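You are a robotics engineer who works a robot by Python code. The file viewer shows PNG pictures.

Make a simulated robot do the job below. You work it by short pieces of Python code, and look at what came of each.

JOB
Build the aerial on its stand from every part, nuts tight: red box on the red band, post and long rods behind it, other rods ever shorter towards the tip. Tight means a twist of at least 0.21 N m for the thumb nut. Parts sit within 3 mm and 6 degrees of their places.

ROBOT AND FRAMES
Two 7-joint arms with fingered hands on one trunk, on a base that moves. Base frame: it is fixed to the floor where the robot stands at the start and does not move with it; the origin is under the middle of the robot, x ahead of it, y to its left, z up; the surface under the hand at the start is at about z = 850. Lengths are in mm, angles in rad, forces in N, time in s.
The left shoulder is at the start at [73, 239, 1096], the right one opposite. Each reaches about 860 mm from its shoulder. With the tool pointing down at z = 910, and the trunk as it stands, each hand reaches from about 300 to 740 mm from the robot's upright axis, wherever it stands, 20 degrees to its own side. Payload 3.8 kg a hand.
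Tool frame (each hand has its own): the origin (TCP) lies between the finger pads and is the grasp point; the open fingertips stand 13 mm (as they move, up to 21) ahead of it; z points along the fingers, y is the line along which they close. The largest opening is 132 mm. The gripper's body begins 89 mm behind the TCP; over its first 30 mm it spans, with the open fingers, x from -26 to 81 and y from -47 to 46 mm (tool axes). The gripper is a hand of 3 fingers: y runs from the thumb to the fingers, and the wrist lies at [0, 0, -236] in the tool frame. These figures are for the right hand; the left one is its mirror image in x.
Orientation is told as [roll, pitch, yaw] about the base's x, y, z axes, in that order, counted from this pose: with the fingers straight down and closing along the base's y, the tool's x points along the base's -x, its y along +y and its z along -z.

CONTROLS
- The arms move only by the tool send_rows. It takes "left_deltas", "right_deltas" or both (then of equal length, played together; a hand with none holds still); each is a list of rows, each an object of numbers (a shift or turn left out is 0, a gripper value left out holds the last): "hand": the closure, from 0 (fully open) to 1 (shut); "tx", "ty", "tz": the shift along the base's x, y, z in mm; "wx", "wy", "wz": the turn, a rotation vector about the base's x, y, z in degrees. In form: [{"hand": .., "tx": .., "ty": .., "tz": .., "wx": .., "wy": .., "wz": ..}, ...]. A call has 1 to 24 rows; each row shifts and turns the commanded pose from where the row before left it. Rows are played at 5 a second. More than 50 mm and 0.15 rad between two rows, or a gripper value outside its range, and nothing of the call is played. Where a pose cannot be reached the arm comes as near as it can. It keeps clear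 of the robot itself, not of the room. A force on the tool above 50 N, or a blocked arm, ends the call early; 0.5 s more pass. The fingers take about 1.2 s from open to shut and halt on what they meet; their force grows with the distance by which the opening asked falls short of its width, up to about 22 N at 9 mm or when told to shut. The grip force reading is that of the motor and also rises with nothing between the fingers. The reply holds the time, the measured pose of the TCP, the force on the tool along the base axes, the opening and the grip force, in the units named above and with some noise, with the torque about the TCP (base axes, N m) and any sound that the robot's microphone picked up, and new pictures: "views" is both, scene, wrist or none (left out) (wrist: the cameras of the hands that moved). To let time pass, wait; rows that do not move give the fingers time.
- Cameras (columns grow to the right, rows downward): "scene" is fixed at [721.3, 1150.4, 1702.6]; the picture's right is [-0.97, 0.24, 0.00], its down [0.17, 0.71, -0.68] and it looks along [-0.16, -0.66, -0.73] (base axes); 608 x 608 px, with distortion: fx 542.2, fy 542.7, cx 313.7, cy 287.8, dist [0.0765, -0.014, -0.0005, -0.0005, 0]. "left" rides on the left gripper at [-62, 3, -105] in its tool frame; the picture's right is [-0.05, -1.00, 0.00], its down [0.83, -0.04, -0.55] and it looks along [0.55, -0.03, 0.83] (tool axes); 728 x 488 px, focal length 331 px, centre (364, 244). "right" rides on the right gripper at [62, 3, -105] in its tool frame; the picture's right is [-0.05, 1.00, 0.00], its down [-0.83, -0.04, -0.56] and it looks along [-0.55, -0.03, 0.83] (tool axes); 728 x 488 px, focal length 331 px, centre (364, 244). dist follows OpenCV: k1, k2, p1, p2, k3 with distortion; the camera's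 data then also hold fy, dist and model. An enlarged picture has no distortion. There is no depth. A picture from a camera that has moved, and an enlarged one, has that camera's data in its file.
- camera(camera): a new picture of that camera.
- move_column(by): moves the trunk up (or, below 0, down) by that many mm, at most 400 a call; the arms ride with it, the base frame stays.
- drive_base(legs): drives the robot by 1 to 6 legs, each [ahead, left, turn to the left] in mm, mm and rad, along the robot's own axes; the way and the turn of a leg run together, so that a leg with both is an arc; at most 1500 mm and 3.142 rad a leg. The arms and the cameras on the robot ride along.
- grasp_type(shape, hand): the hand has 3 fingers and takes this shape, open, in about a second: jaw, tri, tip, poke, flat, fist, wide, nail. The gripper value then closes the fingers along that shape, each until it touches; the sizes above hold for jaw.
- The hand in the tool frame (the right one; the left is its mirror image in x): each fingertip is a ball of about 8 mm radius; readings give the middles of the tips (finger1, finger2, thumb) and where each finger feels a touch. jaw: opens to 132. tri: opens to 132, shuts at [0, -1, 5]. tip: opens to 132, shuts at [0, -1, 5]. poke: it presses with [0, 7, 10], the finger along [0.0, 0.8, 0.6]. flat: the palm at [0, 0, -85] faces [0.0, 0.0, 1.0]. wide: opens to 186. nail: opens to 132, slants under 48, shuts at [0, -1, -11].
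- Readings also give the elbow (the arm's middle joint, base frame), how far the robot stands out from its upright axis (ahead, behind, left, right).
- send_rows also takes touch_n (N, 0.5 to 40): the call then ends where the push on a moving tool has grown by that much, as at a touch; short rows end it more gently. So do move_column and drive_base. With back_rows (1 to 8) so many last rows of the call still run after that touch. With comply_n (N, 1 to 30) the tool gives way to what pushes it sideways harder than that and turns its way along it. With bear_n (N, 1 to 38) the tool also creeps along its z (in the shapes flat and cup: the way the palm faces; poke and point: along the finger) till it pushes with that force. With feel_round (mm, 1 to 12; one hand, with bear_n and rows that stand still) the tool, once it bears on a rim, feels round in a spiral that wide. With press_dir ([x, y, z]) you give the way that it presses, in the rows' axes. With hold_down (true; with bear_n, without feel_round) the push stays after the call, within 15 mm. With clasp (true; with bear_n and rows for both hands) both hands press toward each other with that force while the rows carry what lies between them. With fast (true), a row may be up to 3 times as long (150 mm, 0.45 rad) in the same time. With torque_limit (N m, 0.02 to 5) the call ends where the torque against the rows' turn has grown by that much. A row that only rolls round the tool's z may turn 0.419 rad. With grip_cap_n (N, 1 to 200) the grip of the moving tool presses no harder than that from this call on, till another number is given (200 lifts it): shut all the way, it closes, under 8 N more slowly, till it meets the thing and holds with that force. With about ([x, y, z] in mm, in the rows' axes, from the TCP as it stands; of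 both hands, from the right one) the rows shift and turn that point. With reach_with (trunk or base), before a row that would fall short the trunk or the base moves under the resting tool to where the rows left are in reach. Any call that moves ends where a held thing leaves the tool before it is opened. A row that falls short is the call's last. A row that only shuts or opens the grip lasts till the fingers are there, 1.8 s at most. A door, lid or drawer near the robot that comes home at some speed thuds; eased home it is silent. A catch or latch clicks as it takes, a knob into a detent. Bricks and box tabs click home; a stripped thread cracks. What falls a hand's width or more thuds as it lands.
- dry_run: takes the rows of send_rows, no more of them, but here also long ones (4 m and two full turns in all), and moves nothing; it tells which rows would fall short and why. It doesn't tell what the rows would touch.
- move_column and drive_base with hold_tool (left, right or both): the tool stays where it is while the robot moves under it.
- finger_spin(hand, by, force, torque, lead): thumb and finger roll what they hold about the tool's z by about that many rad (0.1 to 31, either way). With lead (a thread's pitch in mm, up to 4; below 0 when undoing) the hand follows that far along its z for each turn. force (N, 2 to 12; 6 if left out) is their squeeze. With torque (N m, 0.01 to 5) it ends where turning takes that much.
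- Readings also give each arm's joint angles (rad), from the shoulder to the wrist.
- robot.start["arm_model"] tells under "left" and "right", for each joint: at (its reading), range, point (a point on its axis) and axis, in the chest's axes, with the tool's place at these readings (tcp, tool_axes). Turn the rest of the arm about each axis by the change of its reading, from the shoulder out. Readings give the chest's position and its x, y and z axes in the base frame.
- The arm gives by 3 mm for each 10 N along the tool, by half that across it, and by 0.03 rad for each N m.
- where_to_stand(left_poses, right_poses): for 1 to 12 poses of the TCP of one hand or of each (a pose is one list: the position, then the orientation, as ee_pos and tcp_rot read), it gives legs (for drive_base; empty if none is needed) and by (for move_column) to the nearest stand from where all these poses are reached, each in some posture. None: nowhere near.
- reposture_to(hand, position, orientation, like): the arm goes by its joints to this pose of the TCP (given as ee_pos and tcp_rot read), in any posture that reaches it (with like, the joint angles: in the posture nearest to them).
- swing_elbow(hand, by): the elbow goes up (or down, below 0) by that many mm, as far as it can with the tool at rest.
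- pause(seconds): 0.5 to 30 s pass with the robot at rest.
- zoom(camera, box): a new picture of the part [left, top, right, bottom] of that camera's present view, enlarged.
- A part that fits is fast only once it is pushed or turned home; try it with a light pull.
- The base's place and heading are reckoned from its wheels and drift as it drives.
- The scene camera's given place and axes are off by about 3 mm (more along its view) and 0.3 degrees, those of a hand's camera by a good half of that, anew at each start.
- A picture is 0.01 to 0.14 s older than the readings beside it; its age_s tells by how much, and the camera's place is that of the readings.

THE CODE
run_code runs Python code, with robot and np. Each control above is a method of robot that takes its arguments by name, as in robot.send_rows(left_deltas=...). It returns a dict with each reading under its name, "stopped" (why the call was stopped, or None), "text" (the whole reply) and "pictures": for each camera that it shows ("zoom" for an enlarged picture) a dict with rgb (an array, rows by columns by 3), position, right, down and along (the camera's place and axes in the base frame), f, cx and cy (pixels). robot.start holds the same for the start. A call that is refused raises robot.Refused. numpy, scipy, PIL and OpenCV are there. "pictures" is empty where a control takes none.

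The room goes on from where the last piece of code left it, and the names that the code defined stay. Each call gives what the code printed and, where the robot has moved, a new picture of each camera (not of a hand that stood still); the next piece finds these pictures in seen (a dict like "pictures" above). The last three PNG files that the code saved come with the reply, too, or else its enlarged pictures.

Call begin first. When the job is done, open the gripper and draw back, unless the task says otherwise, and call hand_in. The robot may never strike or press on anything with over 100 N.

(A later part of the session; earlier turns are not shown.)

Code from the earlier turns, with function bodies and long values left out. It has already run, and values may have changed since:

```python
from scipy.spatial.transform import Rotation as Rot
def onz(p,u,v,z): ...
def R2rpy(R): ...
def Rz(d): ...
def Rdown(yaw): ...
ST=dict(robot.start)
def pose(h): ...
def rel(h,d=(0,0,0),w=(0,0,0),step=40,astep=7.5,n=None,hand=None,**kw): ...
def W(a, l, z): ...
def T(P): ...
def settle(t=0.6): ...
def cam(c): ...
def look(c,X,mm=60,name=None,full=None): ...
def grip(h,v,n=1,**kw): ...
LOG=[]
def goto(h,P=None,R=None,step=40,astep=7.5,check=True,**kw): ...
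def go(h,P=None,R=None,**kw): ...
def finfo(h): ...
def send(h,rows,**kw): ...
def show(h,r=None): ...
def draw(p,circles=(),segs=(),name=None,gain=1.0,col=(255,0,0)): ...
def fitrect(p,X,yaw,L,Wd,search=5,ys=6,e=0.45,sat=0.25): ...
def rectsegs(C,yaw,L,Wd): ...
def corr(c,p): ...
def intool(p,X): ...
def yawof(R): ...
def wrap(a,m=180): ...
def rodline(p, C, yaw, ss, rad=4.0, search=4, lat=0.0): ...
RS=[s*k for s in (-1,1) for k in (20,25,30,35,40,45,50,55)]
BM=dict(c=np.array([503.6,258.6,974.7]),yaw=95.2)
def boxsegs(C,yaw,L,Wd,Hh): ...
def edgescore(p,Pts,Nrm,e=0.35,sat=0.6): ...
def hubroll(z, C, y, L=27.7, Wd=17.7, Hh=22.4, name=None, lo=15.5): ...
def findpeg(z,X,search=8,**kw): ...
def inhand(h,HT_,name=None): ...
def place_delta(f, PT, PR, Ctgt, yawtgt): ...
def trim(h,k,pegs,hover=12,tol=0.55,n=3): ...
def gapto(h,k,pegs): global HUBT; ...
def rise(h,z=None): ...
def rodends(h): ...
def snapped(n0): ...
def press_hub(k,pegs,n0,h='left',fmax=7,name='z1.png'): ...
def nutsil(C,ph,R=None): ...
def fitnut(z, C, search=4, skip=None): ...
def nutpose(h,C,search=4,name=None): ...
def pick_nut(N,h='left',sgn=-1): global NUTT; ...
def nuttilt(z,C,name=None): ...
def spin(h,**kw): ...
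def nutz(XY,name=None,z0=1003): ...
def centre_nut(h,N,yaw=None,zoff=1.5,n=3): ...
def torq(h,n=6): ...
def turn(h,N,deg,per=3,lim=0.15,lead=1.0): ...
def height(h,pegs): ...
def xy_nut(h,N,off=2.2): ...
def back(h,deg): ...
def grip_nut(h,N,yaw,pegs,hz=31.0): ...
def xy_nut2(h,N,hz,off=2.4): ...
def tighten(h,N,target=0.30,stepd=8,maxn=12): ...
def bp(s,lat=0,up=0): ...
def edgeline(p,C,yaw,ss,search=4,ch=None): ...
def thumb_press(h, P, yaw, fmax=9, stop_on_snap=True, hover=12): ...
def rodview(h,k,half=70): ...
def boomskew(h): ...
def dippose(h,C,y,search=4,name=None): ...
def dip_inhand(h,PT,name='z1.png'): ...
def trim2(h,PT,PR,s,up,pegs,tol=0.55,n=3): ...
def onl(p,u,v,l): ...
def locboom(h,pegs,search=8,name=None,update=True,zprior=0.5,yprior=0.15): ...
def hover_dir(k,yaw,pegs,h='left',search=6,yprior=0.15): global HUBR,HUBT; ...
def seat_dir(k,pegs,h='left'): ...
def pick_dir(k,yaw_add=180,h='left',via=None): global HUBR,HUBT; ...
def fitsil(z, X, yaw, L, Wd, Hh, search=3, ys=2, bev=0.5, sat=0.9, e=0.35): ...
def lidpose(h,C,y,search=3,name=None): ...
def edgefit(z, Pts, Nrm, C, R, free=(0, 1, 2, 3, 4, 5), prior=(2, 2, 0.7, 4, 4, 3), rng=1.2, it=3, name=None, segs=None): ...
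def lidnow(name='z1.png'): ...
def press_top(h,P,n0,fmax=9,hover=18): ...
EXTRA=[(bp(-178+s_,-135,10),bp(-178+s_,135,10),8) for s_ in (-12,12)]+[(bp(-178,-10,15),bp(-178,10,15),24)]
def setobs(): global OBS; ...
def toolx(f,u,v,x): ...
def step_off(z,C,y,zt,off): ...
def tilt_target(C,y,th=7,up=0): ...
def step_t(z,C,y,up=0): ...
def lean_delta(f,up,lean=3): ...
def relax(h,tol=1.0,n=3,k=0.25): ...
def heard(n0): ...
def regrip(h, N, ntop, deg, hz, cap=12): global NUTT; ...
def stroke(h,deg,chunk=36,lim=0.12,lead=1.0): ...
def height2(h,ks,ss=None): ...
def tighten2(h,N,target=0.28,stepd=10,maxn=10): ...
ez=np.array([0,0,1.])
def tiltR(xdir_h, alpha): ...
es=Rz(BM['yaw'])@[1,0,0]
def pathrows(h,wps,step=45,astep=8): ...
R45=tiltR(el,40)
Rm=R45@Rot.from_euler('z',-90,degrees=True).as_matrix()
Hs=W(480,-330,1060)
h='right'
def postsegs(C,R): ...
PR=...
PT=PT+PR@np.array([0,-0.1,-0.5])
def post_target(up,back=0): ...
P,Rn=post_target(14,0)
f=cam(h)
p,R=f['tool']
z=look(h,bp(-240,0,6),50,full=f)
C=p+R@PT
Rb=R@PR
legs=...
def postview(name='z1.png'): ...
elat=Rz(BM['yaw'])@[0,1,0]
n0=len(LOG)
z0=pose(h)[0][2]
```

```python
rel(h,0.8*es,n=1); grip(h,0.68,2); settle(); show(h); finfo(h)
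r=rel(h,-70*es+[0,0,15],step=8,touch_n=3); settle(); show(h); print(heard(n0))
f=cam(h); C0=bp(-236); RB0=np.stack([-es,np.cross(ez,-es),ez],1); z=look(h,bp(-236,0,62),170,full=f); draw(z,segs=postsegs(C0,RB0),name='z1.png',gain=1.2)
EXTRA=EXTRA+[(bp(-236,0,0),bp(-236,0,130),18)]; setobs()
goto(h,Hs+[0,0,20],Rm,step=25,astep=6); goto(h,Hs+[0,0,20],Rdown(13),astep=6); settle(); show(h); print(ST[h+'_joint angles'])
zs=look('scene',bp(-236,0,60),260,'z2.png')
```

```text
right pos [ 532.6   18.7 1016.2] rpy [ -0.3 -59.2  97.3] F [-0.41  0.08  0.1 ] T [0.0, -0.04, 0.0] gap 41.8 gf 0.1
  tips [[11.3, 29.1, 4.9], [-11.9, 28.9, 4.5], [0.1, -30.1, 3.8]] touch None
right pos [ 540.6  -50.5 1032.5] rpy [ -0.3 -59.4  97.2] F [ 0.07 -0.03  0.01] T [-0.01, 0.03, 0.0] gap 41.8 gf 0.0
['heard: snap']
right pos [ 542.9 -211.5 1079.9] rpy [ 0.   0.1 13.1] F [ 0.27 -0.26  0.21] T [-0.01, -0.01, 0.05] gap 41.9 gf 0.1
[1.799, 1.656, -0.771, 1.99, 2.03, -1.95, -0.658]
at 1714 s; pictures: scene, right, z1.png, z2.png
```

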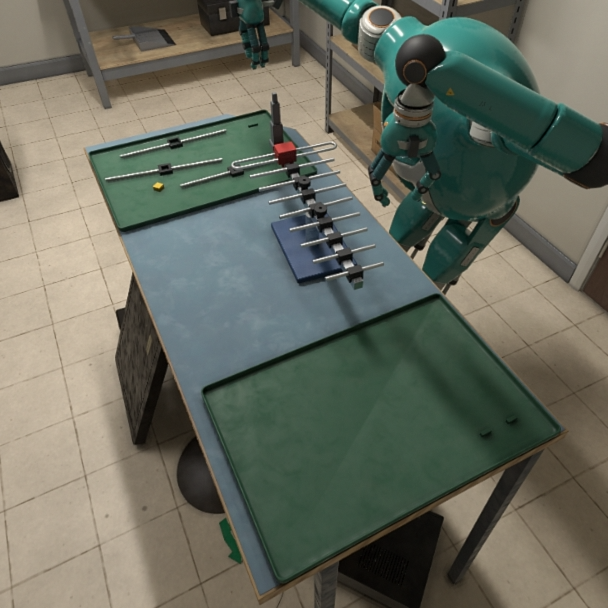

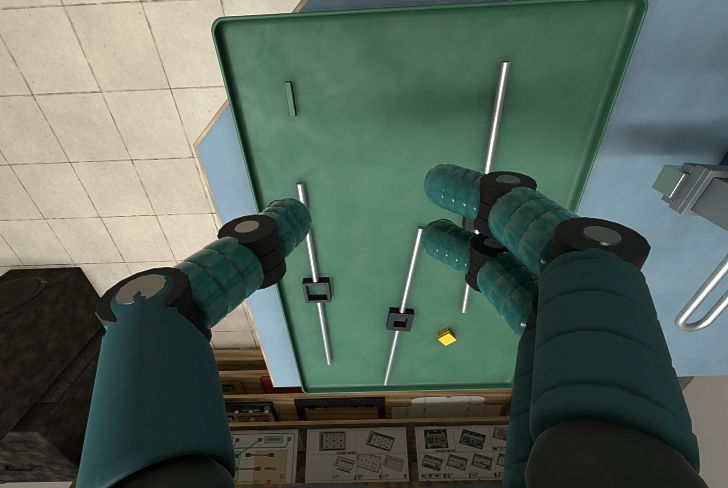

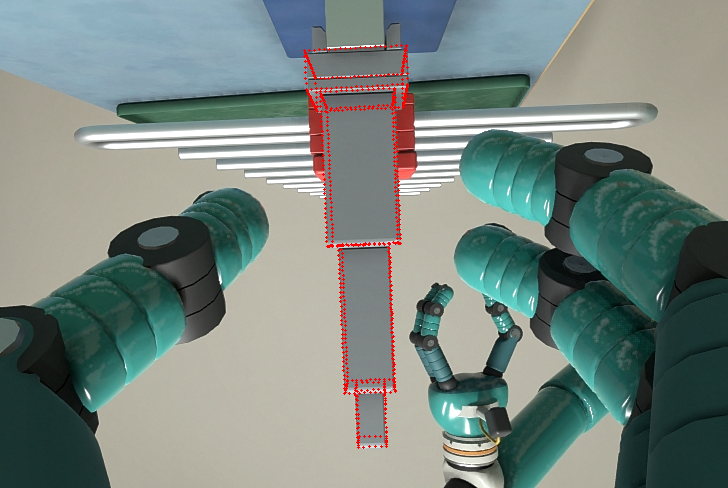

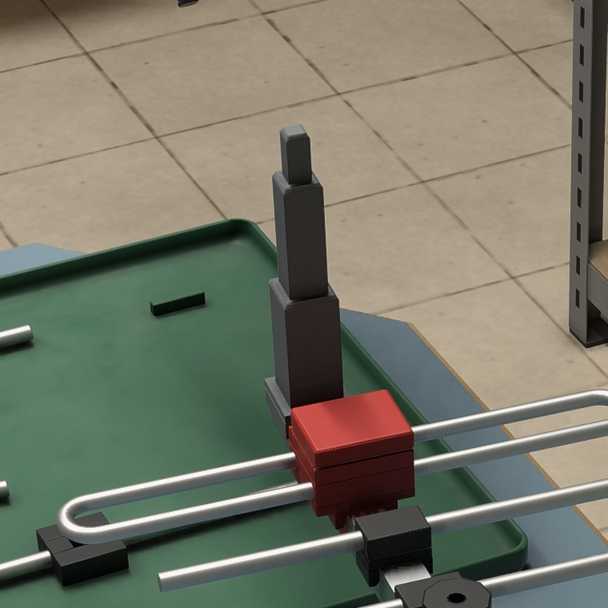

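```python
f=cam(h)
RF={}
for k,uv,e1,e2 in [(1,(317,292),(301,185),(329,364)),(2,(400,321),(421,229),(387,385)),(3,None,(505,63),(464,312))]:
    a=onz(f,*e1,860); b=onz(f,*e2,860); C=onz(f,*uv,866) if uv else np.r_[((a+b)/2)[:2],866]
    RF[k]=(C,np.degrees(np.arctan2(*(b-a)[1::-1]))); print(k,C,RF[k][1],np.linalg.norm(b-a),(a+b)/2,np.round(T(C)))
C,y=RF[1]; send(h,[dict(hand=0.62)])
go(h,np.r_[C[:2],1000],Rdown(y),step=30); go(h,np.r_[C[:2],915],step=20); settle(); show(h); print(ST[h+'_joint angles'])
f=cam(h); z=look(h,C,70,'z1.png',full=f)
```

```text
1 [ 776.91 -232.43  866.  ] 12.479206497379987 300.48552119907583 [ 781.82 -231.76  860.  ] [ 703. -404.  866.]
2 [ 809.44 -114.97  866.  ] 5.008232290719124 302.1928933706985 [ 815.52 -111.62  860.  ] [ 762. -297.  866.]
3 [636.37 -64.89 866.  ] 13.053196005466562 300.5800229199584 [636.37 -64.89 860.  ] [ 605. -208.  866.]
right pos [ 775.7 -231.6  913.5] rpy [-0.1 -0.1 12.8] F [-0.01 -0.05  0.35] T [-0.02, 0.0, 0.01] gap 49.7 gf 0.1
[1.705, 1.203, -1.063, 1.091, 1.553, -1.679, -1.281]
at 1719 s; pictures: scene, right, z1.png
```

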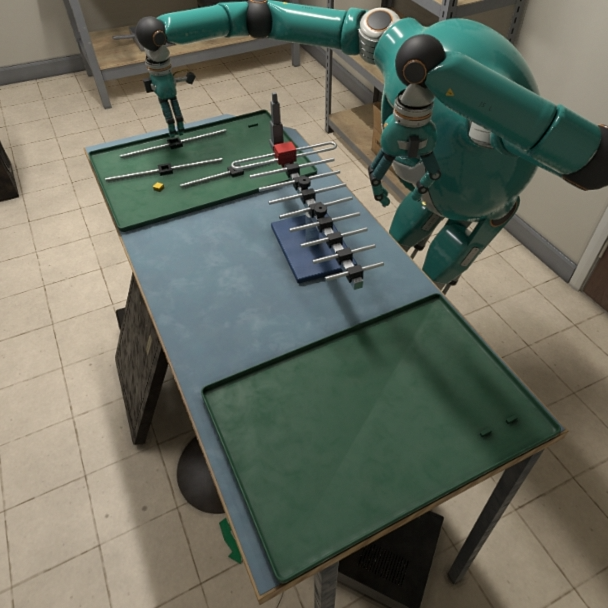

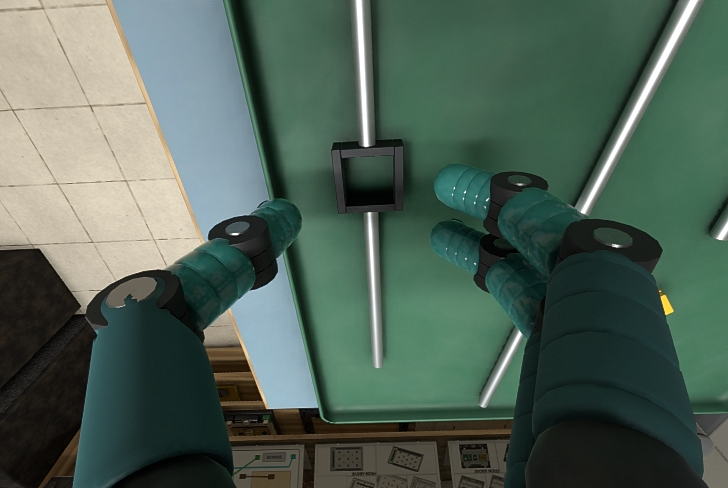

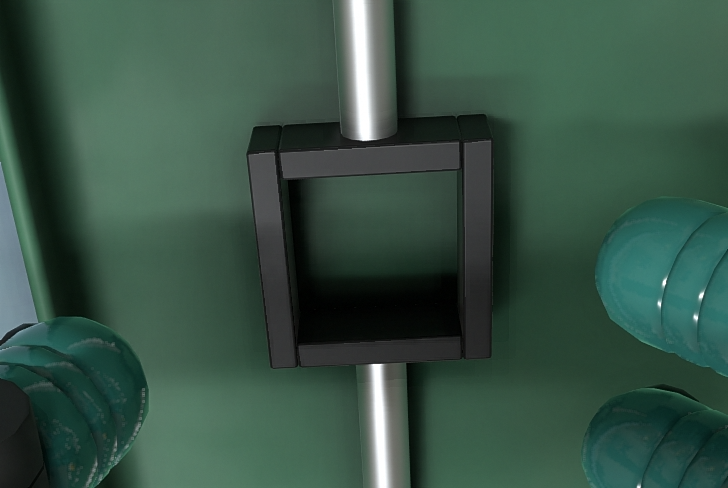

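```python
zh=z
for zt in (865.2,866,867):
    O=np.array([onz(zh,u,v,zt) for u,v in [(247,153),(493,141),(491,358),(271,368)]]); I=np.array([onz(zh,u,v,zt) for u,v in [(283,179),(460,170),(460,336),(298,344)]])
    print(zt,[round(np.linalg.norm(O[i]-O[(i+1)%4]),2) for i in range(4)],[round(np.linalg.norm(I[i]-I[(i+1)%4]),2) for i in range(4)],O.mean(0),I.mean(0))
O=np.array([onz(zh,u,v,866) for u,v in [(247,153),(493,141),(491,358),(271,368)]])
for zb in (852,853,854,855): print(zb,onz(zh,253,126,zb)-O[0],onz(zh,486,114,zb)-O[1])
print('rod dia',np.linalg.norm(onz(zh,335,50,860)-onz(zh,395,50,860)))
print(RS)
```

```text
865.2 [np.float64(33.78), np.float64(33.54), np.float64(33.87), np.float64(33.62)] [np.float64(24.65), np.float64(25.71), np.float64(24.63), np.float64(25.79)] [ 779.56 -230.27  865.2 ] [ 779.52 -230.32  865.2 ]
866 [np.float64(33.61), np.float64(33.36), np.float64(33.69), np.float64(33.44)] [np.float64(24.52), np.float64(25.57), np.float64(24.5), np.float64(25.65)] [ 779.22 -230.34  866.  ] [ 779.18 -230.39  866.  ]
867 [np.float64(33.39), np.float64(33.14), np.float64(33.47), np.float64(33.22)] [np.float64(24.36), np.float64(25.4), np.float64(24.34), np.float64(25.48)] [ 778.8  -230.43  867.  ] [ 778.76 -230.48  867.  ]
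852 [  0.58  -0.21 -14.  ] [  0.36   0.46 -14.  ]
853 [  0.26  -0.16 -13.  ] [  0.09   0.3  -13.  ]
854 [ -0.05  -0.12 -12.  ] [ -0.18   0.14 -12.  ]
855 [ -0.36  -0.08 -11.  ] [ -0.45  -0.02 -11.  ]
rod dia 8.118445062705687
[-20, -25, -30, -35, -40, -45, -50, -55, 20, 25, 30, 35, 40, 45, 50, 55]
at 1719 s; pictures: none, as the robot has not moved
```

```python
RS2=[-25,-30,-35,-40,-45,-50,-55,-60,25,30,35,40,45,50,55,60]
def framepose(h,C,y,search=3,name=None,L=33.5,Wd=33.6,ys=4):
    f=cam(h); z=look(h,C,65,full=f); C2,y2,s=fitrect(z,C,y,L,Wd,search=search,ys=ys,sat=0.6,e=0.35)
    zr=look(h,C2,140,full=f); o,y3,e,n=rodline(zr,C2-[0,0,6],y2,RS2,4.0)
    if e>0.3: print('rod line poor',e); y3=y2
    C2,_,s=fitrect(z,C2,y3,L,Wd,search=0.5,ys=0,sat=0.6,e=0.35)
    if name: draw(z,segs=rectsegs(C2,y3,L,Wd),name=name,gain=2)
    print('frame',C2,round(y2,1),round(y3,2),'score',s,'rod off',round(o,2),e,n,'in tool',intool(z,C2),'dyaw',round(wrap(y3-yawof(z['tool'][1])),2))
    return C2,y3,z,s
Rx15=Rot.from_euler('x',-1.5,degrees=True).as_matrix()
print('thumb tip height vs finger', (Rdown(0)@Rx15@[0,-24,3.4])[2],(Rdown(0)@Rx15@[0,24,4.9])[2])
Ph=bp(-236,0,132+30); Rh=Rdown(BM['yaw']-90)
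t=robot.dry_run(right_deltas=pathrows(h,[(np.r_[RF[1][0][:2],868],Rdown(13)),(W(640,-330,1135),Rdown(10)),(Ph,Rh),(bp(-236,0,54),Rh)])); print(t['text'])
C,y,z,s=framepose(h,np.r_[779.2,-230.35,866],12.5,3,'z1.png')
```

```text
thumb tip height vs finger -4.02708166430585 -4.270074132991275
every row is in reach
right fingertips at the last pose, as now bent (base frame): [[518.0, 55.0, 1022.0], [541.0, 58.0, 1023.0], [538.0, -10.0, 1023.0]]
frame [ 779.2  -230.15  866.  ] 13.6 13.05 score 0.76 rod off -0.27 0.06 15 in tool [-3.77  1.1  47.06] dyaw 0.2
at 1719 s; pictures: scene, z1.png
```

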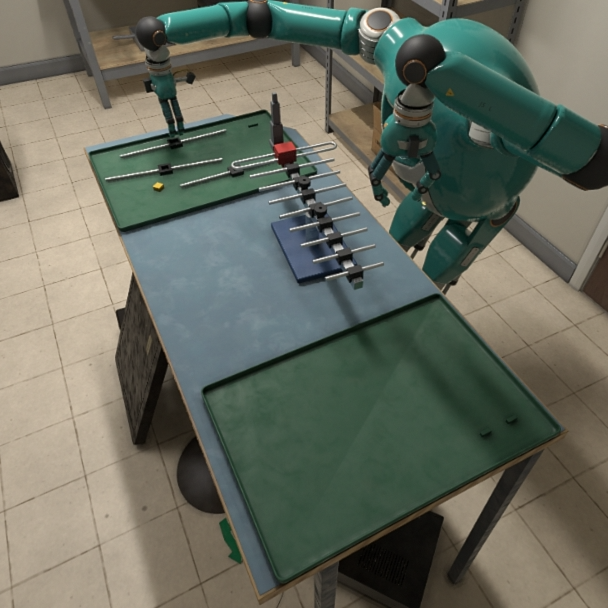

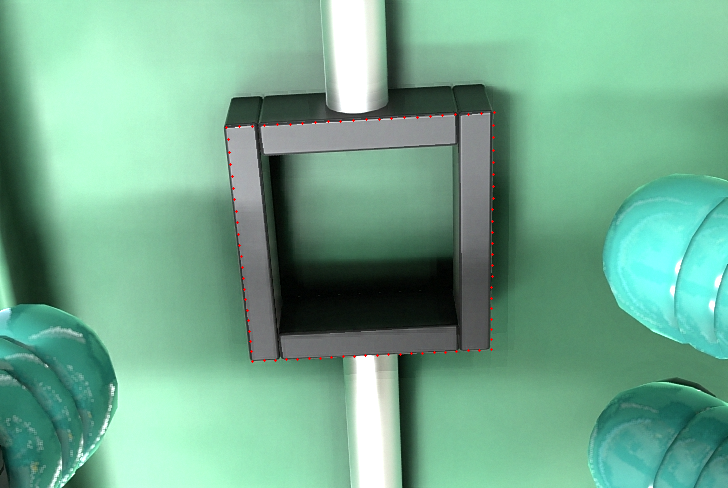

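```python
def stp_f(z,C,y,zt):
    p,R=z['tool']; Rn=Rdown(yawof(R)+wrap(y-yawof(R)))@Rx15; w=np.degrees(Rot.from_matrix(Rn@R.T).as_rotvec()); w[np.abs(w)<0.3]=0
    return np.r_[C[:2],zt]-p,w
def pick_frame(C,y,z,L=33.5,Wd=33.6,hv=0.68):
    global FT,FR
    send(h,[dict(hand=hv)],grip_cap_n=200)
    d,w=stp_f(z,C,y,888); rel(h,d,w,step=8); settle()
    C,y,z,s=framepose(h,C,y,2,L=L,Wd=Wd); d,w=stp_f(z,C,y,873); rel(h,d*[1,1,0],w); r=rel(h,d*[0,0,1],step=3,touch_n=3); settle()
    for i in range(3):
        C,y,z,s=framepose(h,C,y,2,L=L,Wd=Wd); d,w=stp_f(z,C,y,873)
        if np.abs(d[:2]).max()<0.8 and not w.any(): break
        rel(h,d*[.7,.7,0],w,n=2); settle()
    r=rel(h,(0,0,-9),step=0.7,touch_n=2); settle(); show(h); finfo(h)
    grip(h,1.0,2,grip_cap_n=14); settle(); show(h); finfo(h)
    C,y,z,s=framepose(h,C,y,2,'z2.png',L=L,Wd=Wd); FT=intool(z,C); FR=z['tool'][1].T@Rz(y)
    rel(h,(0,0,15),step=3); settle(); show(h); finfo(h); p,R=cam(h)['tool']
    C,y,z,s=framepose(h,p+R@FT,y,1.5,'z1.png',L=L,Wd=Wd); FT=intool(z,C); FR=z['tool'][1].T@Rz(y)
pick_frame(C,y,z)
```

```text
frame [ 779.2  -231.35  866.  ] 13.9 13.0 score 0.78 rod off 0.05 0.03 15 in tool [-0.02 -0.62 22.11] dyaw 0.23
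frame [ 778.7  -231.75  866.  ] 13.8 12.95 score 0.79 rod off -0.01 0.04 15 in tool [ 0.91 -0.24  7.5 ] dyaw 0.19
frame [ 778.6  -230.85  866.  ] 13.1 12.95 score 0.79 rod off -0.19 0.03 15 in tool [ 0.48 -0.05  7.33] dyaw 0.19
STOPPED: stopped in row 7 (right hand): the force on the tool changed by as much as was asked; the commanded pose now l
right pos [ 779.5 -230.8  870.1] rpy [ 1.7 -0.1 12.7] F [ 0.21 -0.08  0.34] T [-0.01, -0.03, -0.02] gap 40.8 gf 0.1
  tips [[12.2, 29.4, 6.1], [-12.4, 28.8, 5.3], [-0.1, -30.8, 3.5]] touch [None, None, [4.2, -33.5, 13.5]]
right pos [ 779.5 -230.8  869.9] rpy [ 1.6 -0.2 12.7] F [-0.12  0.15 -0.2 ] T [0.03, 0.02, -0.02] gap 29.5 gf 13.6
  tips [[11.9, 22.3, 4.4], [-12.2, 22.2, 4.2], [0.3, -22.7, 3.9]] touch [[11.3, 17.2, 5.3], [-11.6, 17.4, 5.2], [-0.3, -17.9, 3.9]]
frame [ 779.1  -232.15  866.  ] 13.8 13.29 score 0.71 rod off -0.33 0.03 15 in tool [ 0.33 -0.35  3.4 ] dyaw 0.61
right pos [ 780.1 -229.9  884.6] rpy [ 1.6 -0.2 12.7] F [-0.19  0.21 -0.43] T [0.0, -0.02, -0.01] gap 29.5 gf 14.1
  tips [[11.9, 22.3, 4.4], [-12.2, 22.2, 4.2], [0.3, -22.7, 3.9]] touch [[10.2, 16.6, 5.2], [-12.4, 17.4, 5.1], [0.0, -17.2, 4.2]]
frame [ 779.31 -230.18  881.32] 13.8 13.27 score 0.71 rod off -0.34 0.03 15 in tool [ 0.33 -0.35  3.4 ] dyaw 0.64
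at 1732 s; pictures: scene, right, z2.png, z1.png
```

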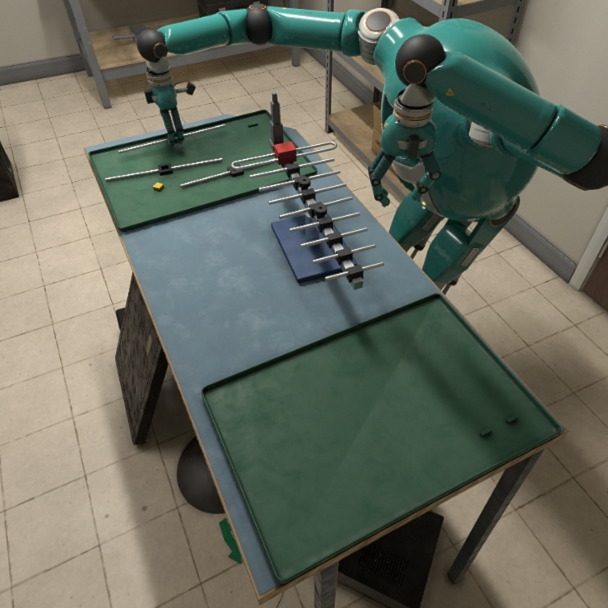

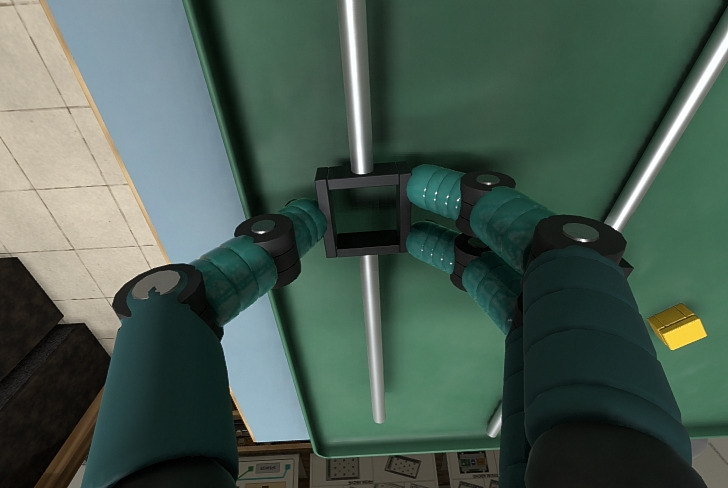

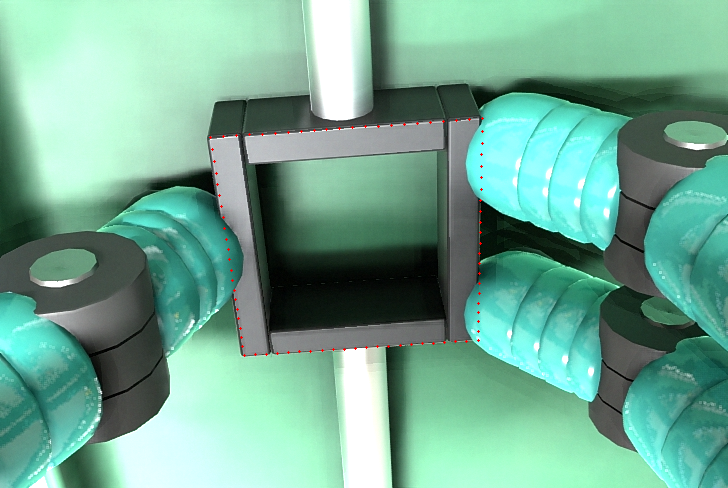

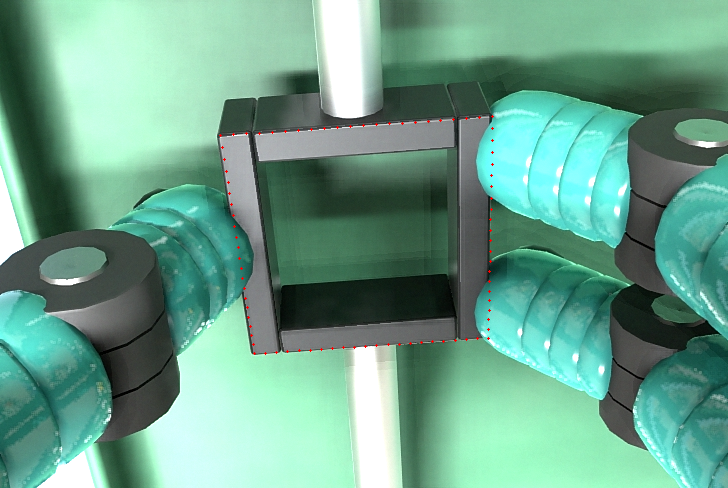

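```python
send(h,[dict(tz=8),dict(tz=-8),dict(tz=8),dict(tz=-8),dict(ty=8),dict(ty=-8),{}]); settle(4); show(h); finfo(h); p,R=cam(h)['tool']
C,y,z,s=framepose(h,p+R@FT,yawof(R)+0.6,1.5,'z1.png')
def framefit(h,FT,FR,L=33.5,Wd=33.6,hl=25.6,hw=24.5,name=None):
    f=cam(h); p,R=f['tool']; C=p+R@FT; Rb=R@FR; z=look(h,C-[0,0,3],60,full=f)
    if (z['position']-C)@Rb[:,0]<0: Rb=Rb@Rz(180)
    P=[];N=[];Tg=[]
    def edge(a,b,n,k=8):
        a=np.array(a,float);b=np.array(b,float)
        for t in np.linspace(0.08,0.92,k): P.append(a+(b-a)*t); N.append(n); Tg.append((b-a)/np.linalg.norm(b-a))
    for s in (-1,1):
        edge((L/2-0.2,s*5.5,-11.8),(L/2-0.2,s*Wd/2,-11.8),(1,0,0),5)      # near bottom edge
        edge((-L/2+0.2,s*5.5,-0.2),(-L/2+0.2,s*Wd/2,-0.2),(1,0,0),5)       # far top edge
        edge((L/2,s*Wd/2,-2),(L/2,s*Wd/2,-11),(0,1,0),6)                   # near uprights
    edge((L/2-1,-0*Wd/2+(-Wd/2 if (Rb[:,1]@R[:,1])>0 else Wd/2),-0.2),(10,(-Wd/2 if (Rb[:,1]@R[:,1])>0 else Wd/2),-0.2),(0,1,0),4)
    edge((-L/2+1,(-Wd/2 if (Rb[:,1]@R[:,1])>0 else Wd/2),-0.2),(-9,(-Wd/2 if (Rb[:,1]@R[:,1])>0 else Wd/2),-0.2),(0,1,0),4)
    C2,R2,q,e=edgefit(z,np.array(P),np.array(N,float),C,Rb,prior=(1,1,0.5,4,0.5,0.3),rng=0.9,name=name,segs=np.array(Tg))
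    print('framefit',np.round(q,2),e); return intool(z,C2),z['tool'][1].T@R2
FT2,FR2=framefit(h,FT,FR,name='z2.png'); print(FT,FT2)
```

```text
right pos [ 778.9 -229.7  885. ] rpy [ 1.7 -0.2 12.7] F [ 0.05  0.12 -0.41] T [0.01, 0.0, 0.02] gap 29.5 gf 13.8
  tips [[11.9, 22.3, 4.4], [-12.2, 22.2, 4.2], [0.3, -22.7, 3.9]] touch [[11.0, 16.7, 4.6], [-11.4, 16.8, 5.3], [0.3, -16.9, 4.5]]
frame [ 778.75 -230.48  881.59] 13.8 13.29 score 0.71 rod off -0.36 0.03 15 in tool [ 0.33 -0.35  3.4 ] dyaw 0.62
framefit [ 1.05  0.1   1.38  0.98  1.84 -0.19] 0.046
[ 0.33 -0.35  3.4 ] [ 1.37 -0.43  2.02]
at 1737 s; pictures: scene, z1.png, z2.png
```

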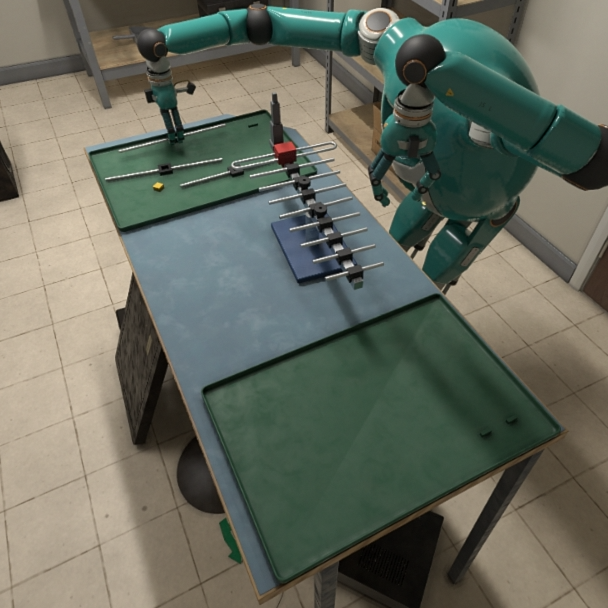

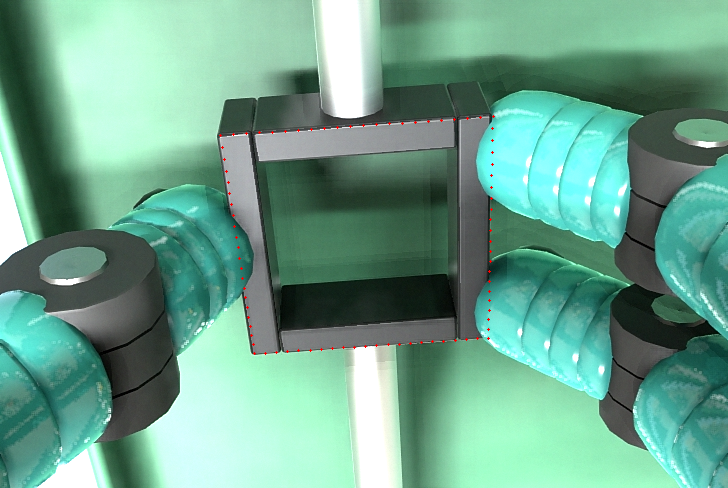

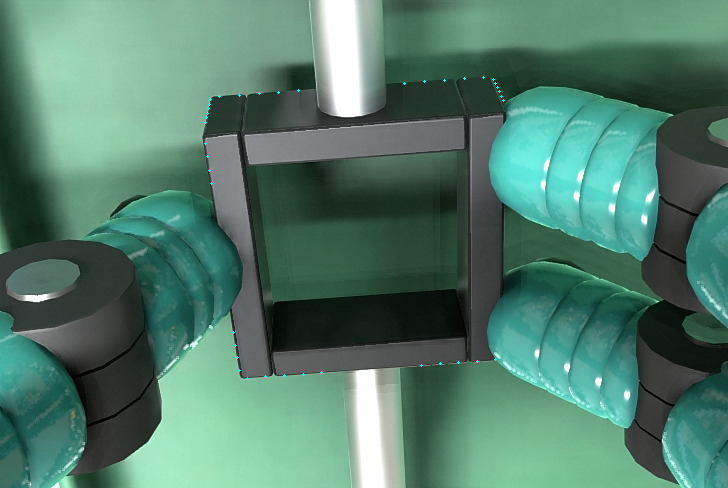

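```python
FT=np.array([1.1,-0.42,2.3])
goto(h,W(690,-390,960),step=15); goto(h,W(620,-330,1140),Rdown(10)@Rx15,step=20)
def frame_delta(f,Cpost,up,yaw=None):
    # bottom centre of the frame to height up (over the boom's top) on the post's axis
    return place_delta(f,FT+FR@[0,0,-12],FR,np.r_[Cpost[:2],973.7+up],(BM['yaw'] if yaw is None else yaw)+90)
PO=bp(-236); f=cam(h); d,w=frame_delta(f,PO,132+16); print(d,w)
p,R=pose(h); goto(h,p+d,Rot.from_rotvec(np.radians(w)).as_matrix()@R,step=15); settle(); show(h); finfo(h); print(ST[h+'_joint angles'])
f=cam(h); z=look(h,PO+[0,0,110],75,full=f); draw(z,segs=postsegs(PO,RB0),name='z1.png',gain=1.3); draw(z,name='z2.png',gain=1.3);
```

```text
[-144.41  204.85   -4.79] [ 0.18 -0.31 -3.57]
right pos [ 534.9   25.1 1133. ] rpy [1.5 0.1 6.6] F [ 0.22 -0.29 -0.44] T [0.0, 0.0, 0.0] gap 29.2 gf 13.5
  tips [[11.9, 22.3, 4.4], [-11.7, 21.4, 5.2], [0.4, -24.1, 4.5]] touch [[10.6, 16.1, 5.0], [-12.0, 15.9, 4.1], [-0.4, -17.7, 3.7]]
[2.48, 1.045, -1.372, 1.667, 2.152, -1.763, -0.218]
at 1746 s; pictures: scene, right, z1.png, z2.png
```

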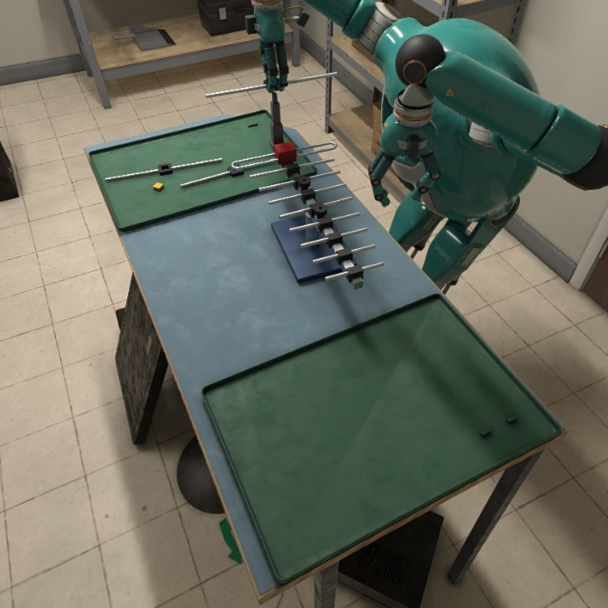

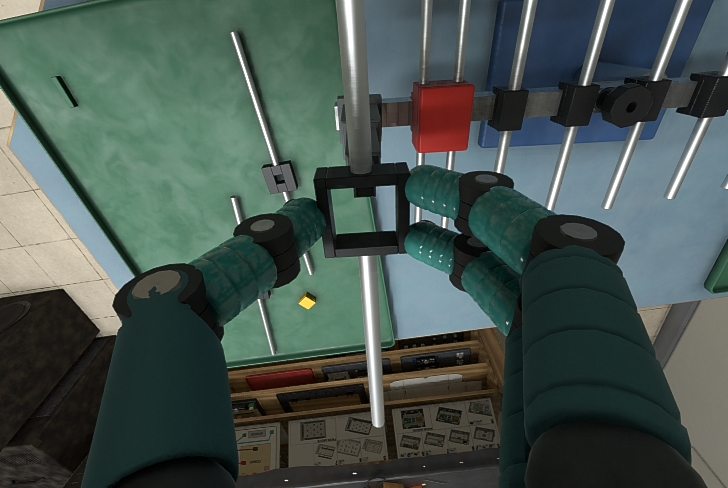

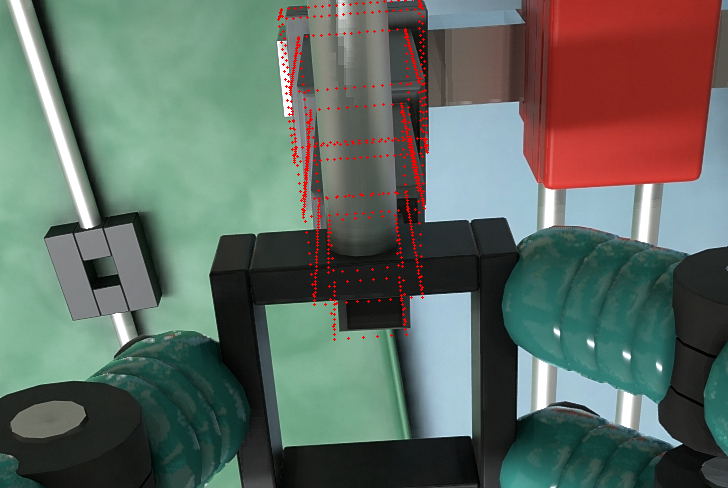

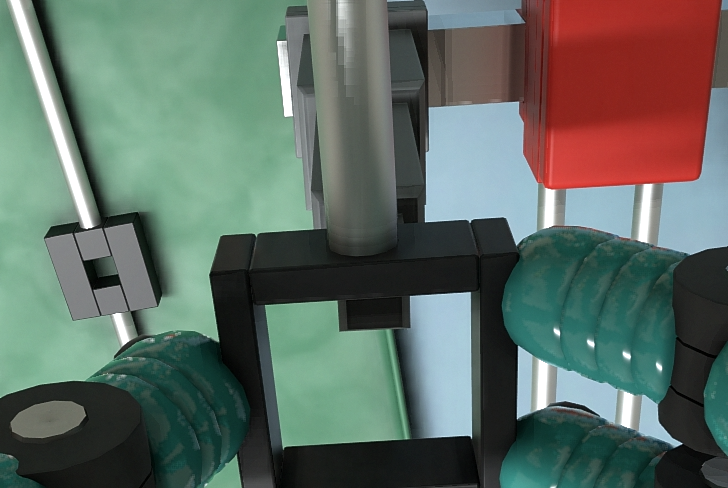

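```python
def toppose(h,C,search=3,name=None,sz=9.6):
    f=cam(h); z=look(h,C,40,full=f); C2,y,s=fitrect(z,C,BM['yaw'],sz,sz,search=search,ys=0,sat=0.5,e=0.3)
    if name: draw(z,segs=rectsegs(C2,BM['yaw'],10,10),name=name,gain=2)
    print('top',C2,round(y,1),s,'in tool',intool(z,C2)); return C2,f,z
PTOP=np.r_[PO[:2],973.7+131.6]+0.8*es+1.0*elat
d,w=frame_delta(f,PTOP,116); rel(h,d*[1,1,0]); r=rel(h,d*[0,0,1],step=3,touch_n=2.5); settle(); show(h)
PTOP,f,z=toppose(h,PTOP,3,'z1.png'); draw(z,name='z2.png',gain=2); print(Rz(BM['yaw']).T@(PTOP-PO)); print(frame_delta(f,PTOP,116))
```

```text
right pos [ 533.4   24.2 1106. ] rpy [1.5 0.1 6.5] F [-0.11 -0.29 -0.44] T [0.0, 0.0, 0.05] gap 29.2 gf 14.5
top [ 531.96   23.8  1105.3 ] 95.7 0.85 in tool [ 1.19 -0.47  0.66]
[  0.13   1.29 131.6 ]
(array([-0.09, -0.11, -1.95]), array([-0.03, -0.31,  0.09]))
at 1749 s; pictures: scene, right, z1.png, z2.png
```

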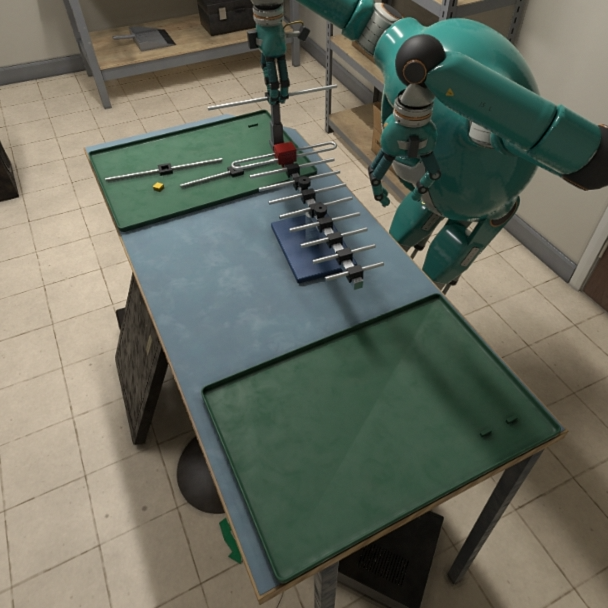

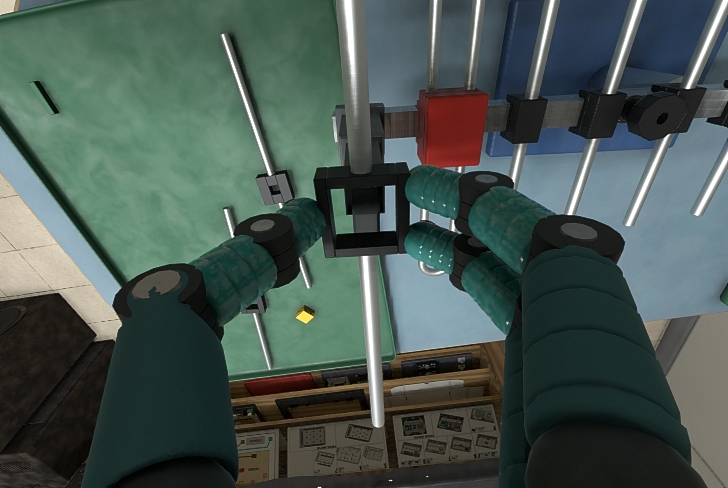

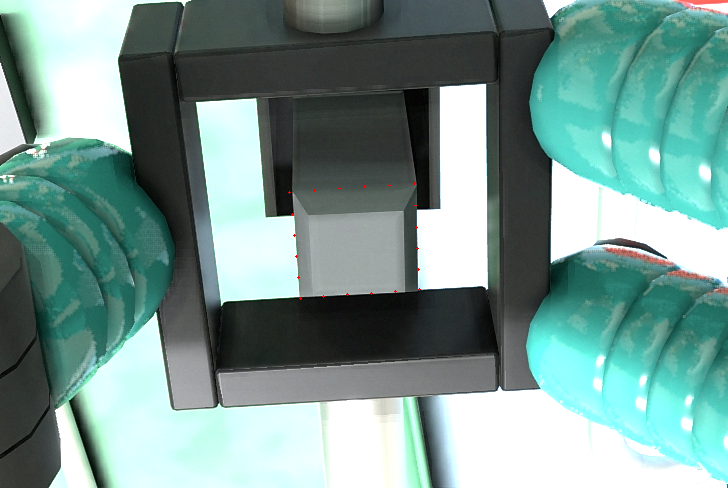

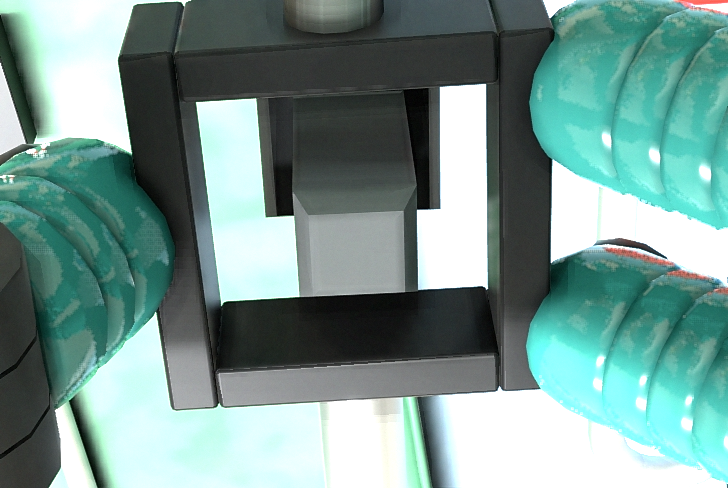

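```python
Q=np.array([onz(z,u,v,PTOP[2]) for u,v in [(309,214),(402,209),(405,292),(313,296)]]); print([round(np.linalg.norm(Q[i]-Q[(i+1)%4]),2) for i in range(4)],Q.mean(0),intool(z,Q.mean(0)))
PTOP=Q.mean(0); d,w=frame_delta(f,PTOP,72); print(d,w)
rel(h,d*[1,1,0],n=2); r=rel(h,d*[0,0,1],step=3,touch_n=2.5); settle(); show(h)
f=cam(h); p,R=f['tool']; z=look(h,np.r_[PTOP[:2],973.7+100],80,full=f); Cp=np.r_[PTOP[:2],973.7]
draw(z,segs=rectsegs(PTOP,BM['yaw'],7.6,7.6)+rectsegs(Cp+[0,0,112],BM['yaw'],14.6,14.6)+rectsegs(Cp+[0,0,60],BM['yaw'],24,24)+rectsegs(p+R@FT,BM['yaw'],33.6,33.6),name='z1.png',gain=1.6); draw(z,name='z2.png',gain=1.8); print(frame_delta(f,PTOP,72))
```

```text
[np.float64(7.53), np.float64(7.88), np.float64(7.71), np.float64(7.79)] [ 533.07   24.01 1105.3 ] [ 0.06 -0.39  0.66]
[  1.03   0.1  -45.95] [-0.03 -0.31  0.09]
right pos [ 535.1   24.7 1059.3] rpy [1.5 0.1 6.5] F [-0.25 -0.1  -0.28] T [0.0, 0.0, 0.0] gap 29.7 gf 13.8
(array([-1.03, -0.28, -0.07]), array([ 0.18, -0.35,  0.14]))
at 1754 s; pictures: scene, right, z1.png, z2.png
```

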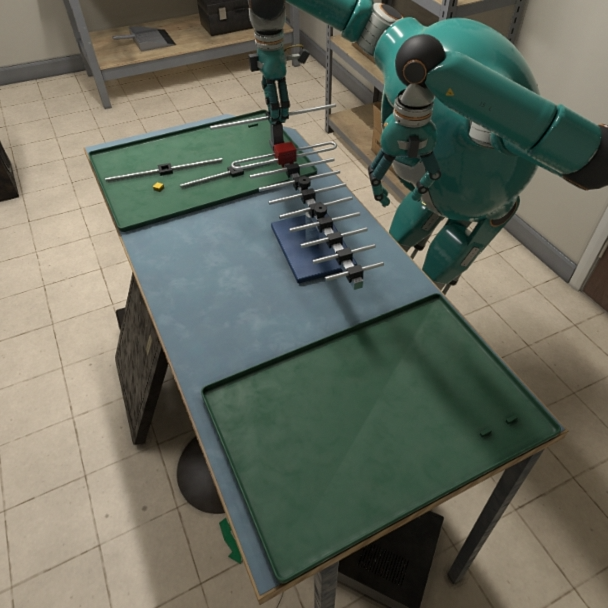

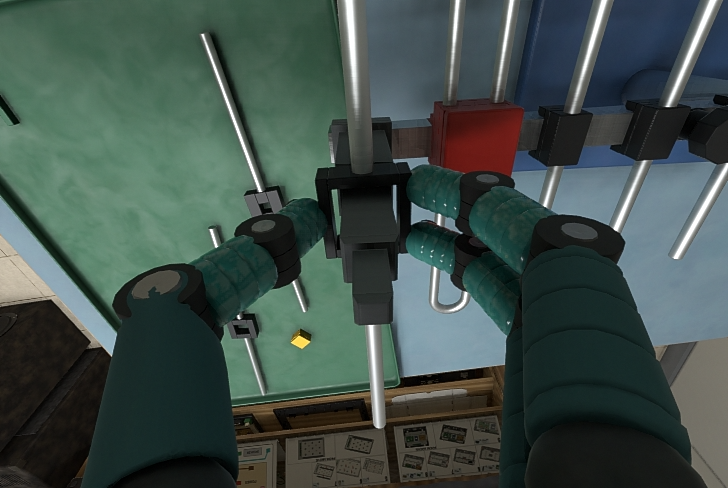

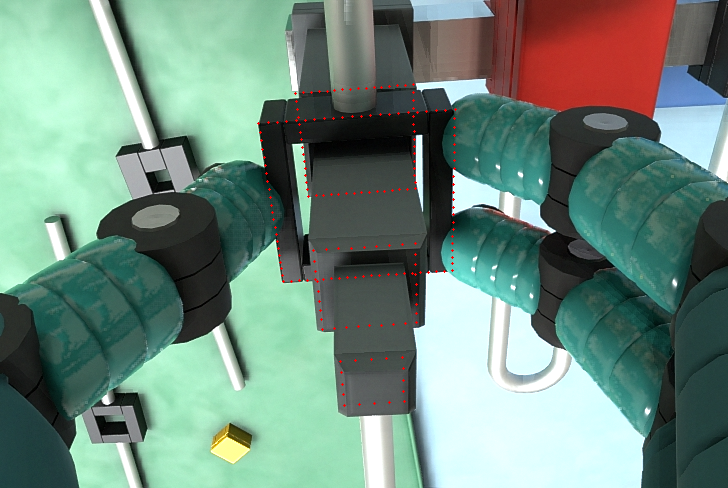

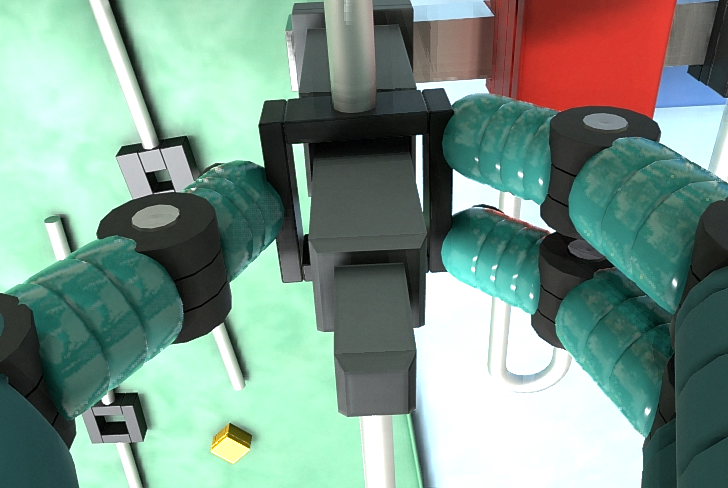

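```python
def slide(h,dist,stepz=1.5,fz=4,k=0.22,verbose=True):
    z0=pose(h)[0][2]; gone=0
    while gone<dist-0.01:
        s=min(stepz,dist-gone); r=send(h,[dict(tz=-s/2),dict(tz=-s/2),{},{},{}]); gone+=s; F=np.array(r[h+'_mean force']); 
        if verbose: print(' z',pose(h)[0][2],'F',F,'T',r[h+'_ft_torque'])
        if np.hypot(*F[:2])>0.9: send(h,[dict(tx=float(np.clip(F[0]*k,-.7,.7)),ty=float(np.clip(F[1]*k,-.7,.7)))])
        if F[2]>fz or heard(n0): return gone,False
    return gone,True
n0=len(LOG); rel(h,(-0.4,0,0),n=1); rel(h,(0,0,-7),step=2,touch_n=2.5)
g,ok=slide(h,10); print(g,ok)
if ok: g,ok=slide(h,12,stepz=3); print(g,ok)
p,R=pose(h); print('frame bottom',(p+R@(FT+FR@[0,0,-12]))[2]-973.7,'post tip over TCP',973.7+132.4-p[2]); finfo(h)
z=look(h,p,70,'z1.png')
```

```text
z 1051.0 F [-0.4   0.29 -0.29] T [0.0, -0.02, 0.0]
 z 1049.1 F [-0.55 -0.01  0.54] T [0.0, 0.03, -0.02]
 z 1048.2 F [-0.82  0.33 -0.12] T [0.01, 0.02, -0.01]
 z 1047.1 F [-1.74  0.21  0.22] T [0.04, 0.01, 0.01]
 z 1044.2 F [-0.51 -0.05  0.02] T [0.03, 0.03, 0.0]
 z 1042.7 F [-0.6   0.08 -0.38] T [0.05, 0.05, 0.0]
 z 1041.6 F [ 0.05 -0.03 -0.61] T [-0.01, 0.01, -0.03]
10.0 True
 z 1038.1 F [-0.7   0.11 -0.31] T [-0.02, 0.0, -0.02]
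 z 1034.9 F [-0.5   0.2   0.11] T [0.0, 0.03, -0.02]
 z 1032.6 F [-0.15  0.53 -0.12] T [-0.01, -0.03, -0.02]
 z 1030.0 F [-2.33  0.74 -0.87] T [0.04, 0.03, 0.0]
12 True
frame bottom 41.991898298628826 post tip over TCP 76.10000000000014
  tips [[12.1, 21.1, 5.1], [-11.7, 21.4, 5.2], [-0.6, -24.6, 4.1]] touch [[11.6, 15.9, 4.9], [-11.8, 16.8, 5.2], [-0.1, -18.3, 3.7]]
at 1769 s; pictures: scene, right, z1.png
```

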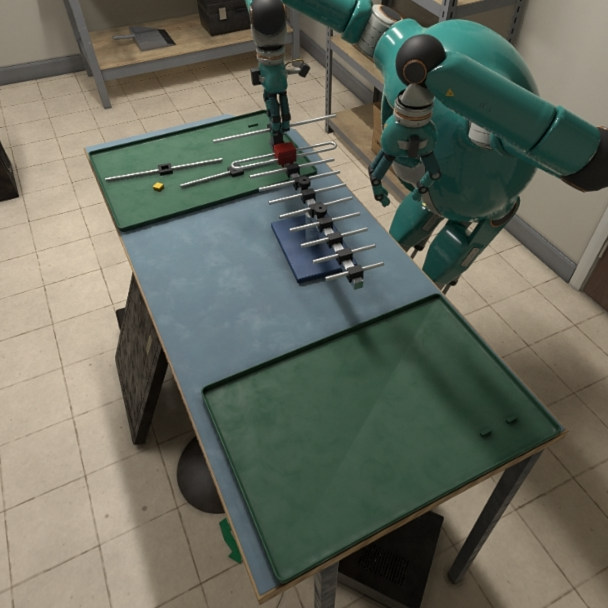

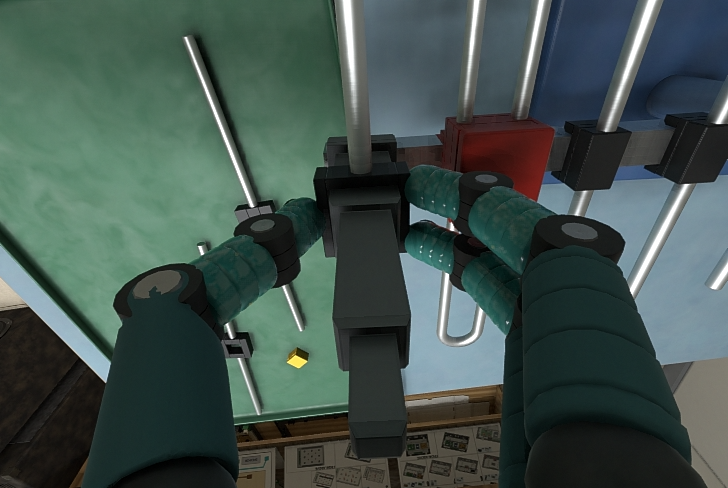

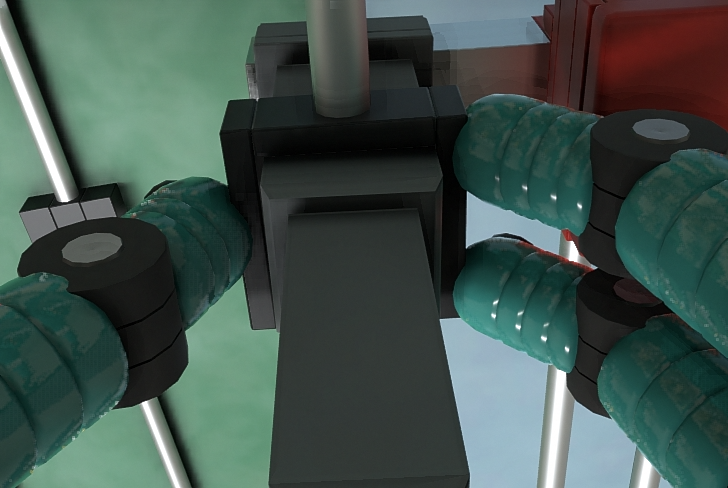

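```python
g,ok=slide(h,4,stepz=2); relax(h,0.8,2)
grip(h,0.68,3,grip_cap_n=200); settle(); show(h); finfo(h); print(heard(n0)); print(LOG[-1][-400:])
f=cam(h); z=look(h,bp(-236,0,30),70,full=f); Cp=np.r_[PTOP[:2],973.7]; draw(z,segs=rectsegs(Cp+[0,0,24],BM['yaw'],33.6,33.6),name='z1.png',gain=1.7)
zs=look('scene',bp(-236,0,30),200,'z2.png')
```

```text
z 1026.7 F [-0.51  0.2  -0.18] T [-0.01, 0.03, -0.01]
 z 1025.6 F [-0.08 -0.15 -0.18] T [0.0, -0.02, -0.02]
right pos [ 534.    24.6 1025.7] rpy [1.5 0.1 6.5] F [-0.15  0.27 -0.13] T [0.05, 0.02, 0.03] gap 41.4 gf 0.1
  tips [[11.7, 28.9, 4.5], [-12.2, 29.2, 4.6], [0.5, -30.6, 4.6]] touch None
[]
 1.079, -1.459, 1.89, 2.025, -1.538, -0.147]
right_elbow: [499.8, -276.1, 1252.9]
right joints allow a turn about the tool's z of: [3.491, -2.967]
trunk travel left (down, up): [-399.0, 83.0]
robot x, y, heading: [88.7, 9.6, 0.232]
stands out: [484.0, 280.0, 593.0, 440.0]
chest position: [118.6, 19.5, 1098.4]
chest axes: [[0.8873, 0.2099, -0.4106], [-0.2302, 0.9731, 0.0], [0.3996, 0.0945, 0.9118]]
at 1774 s; pictures: scene, right, z1.png, z2.png
```

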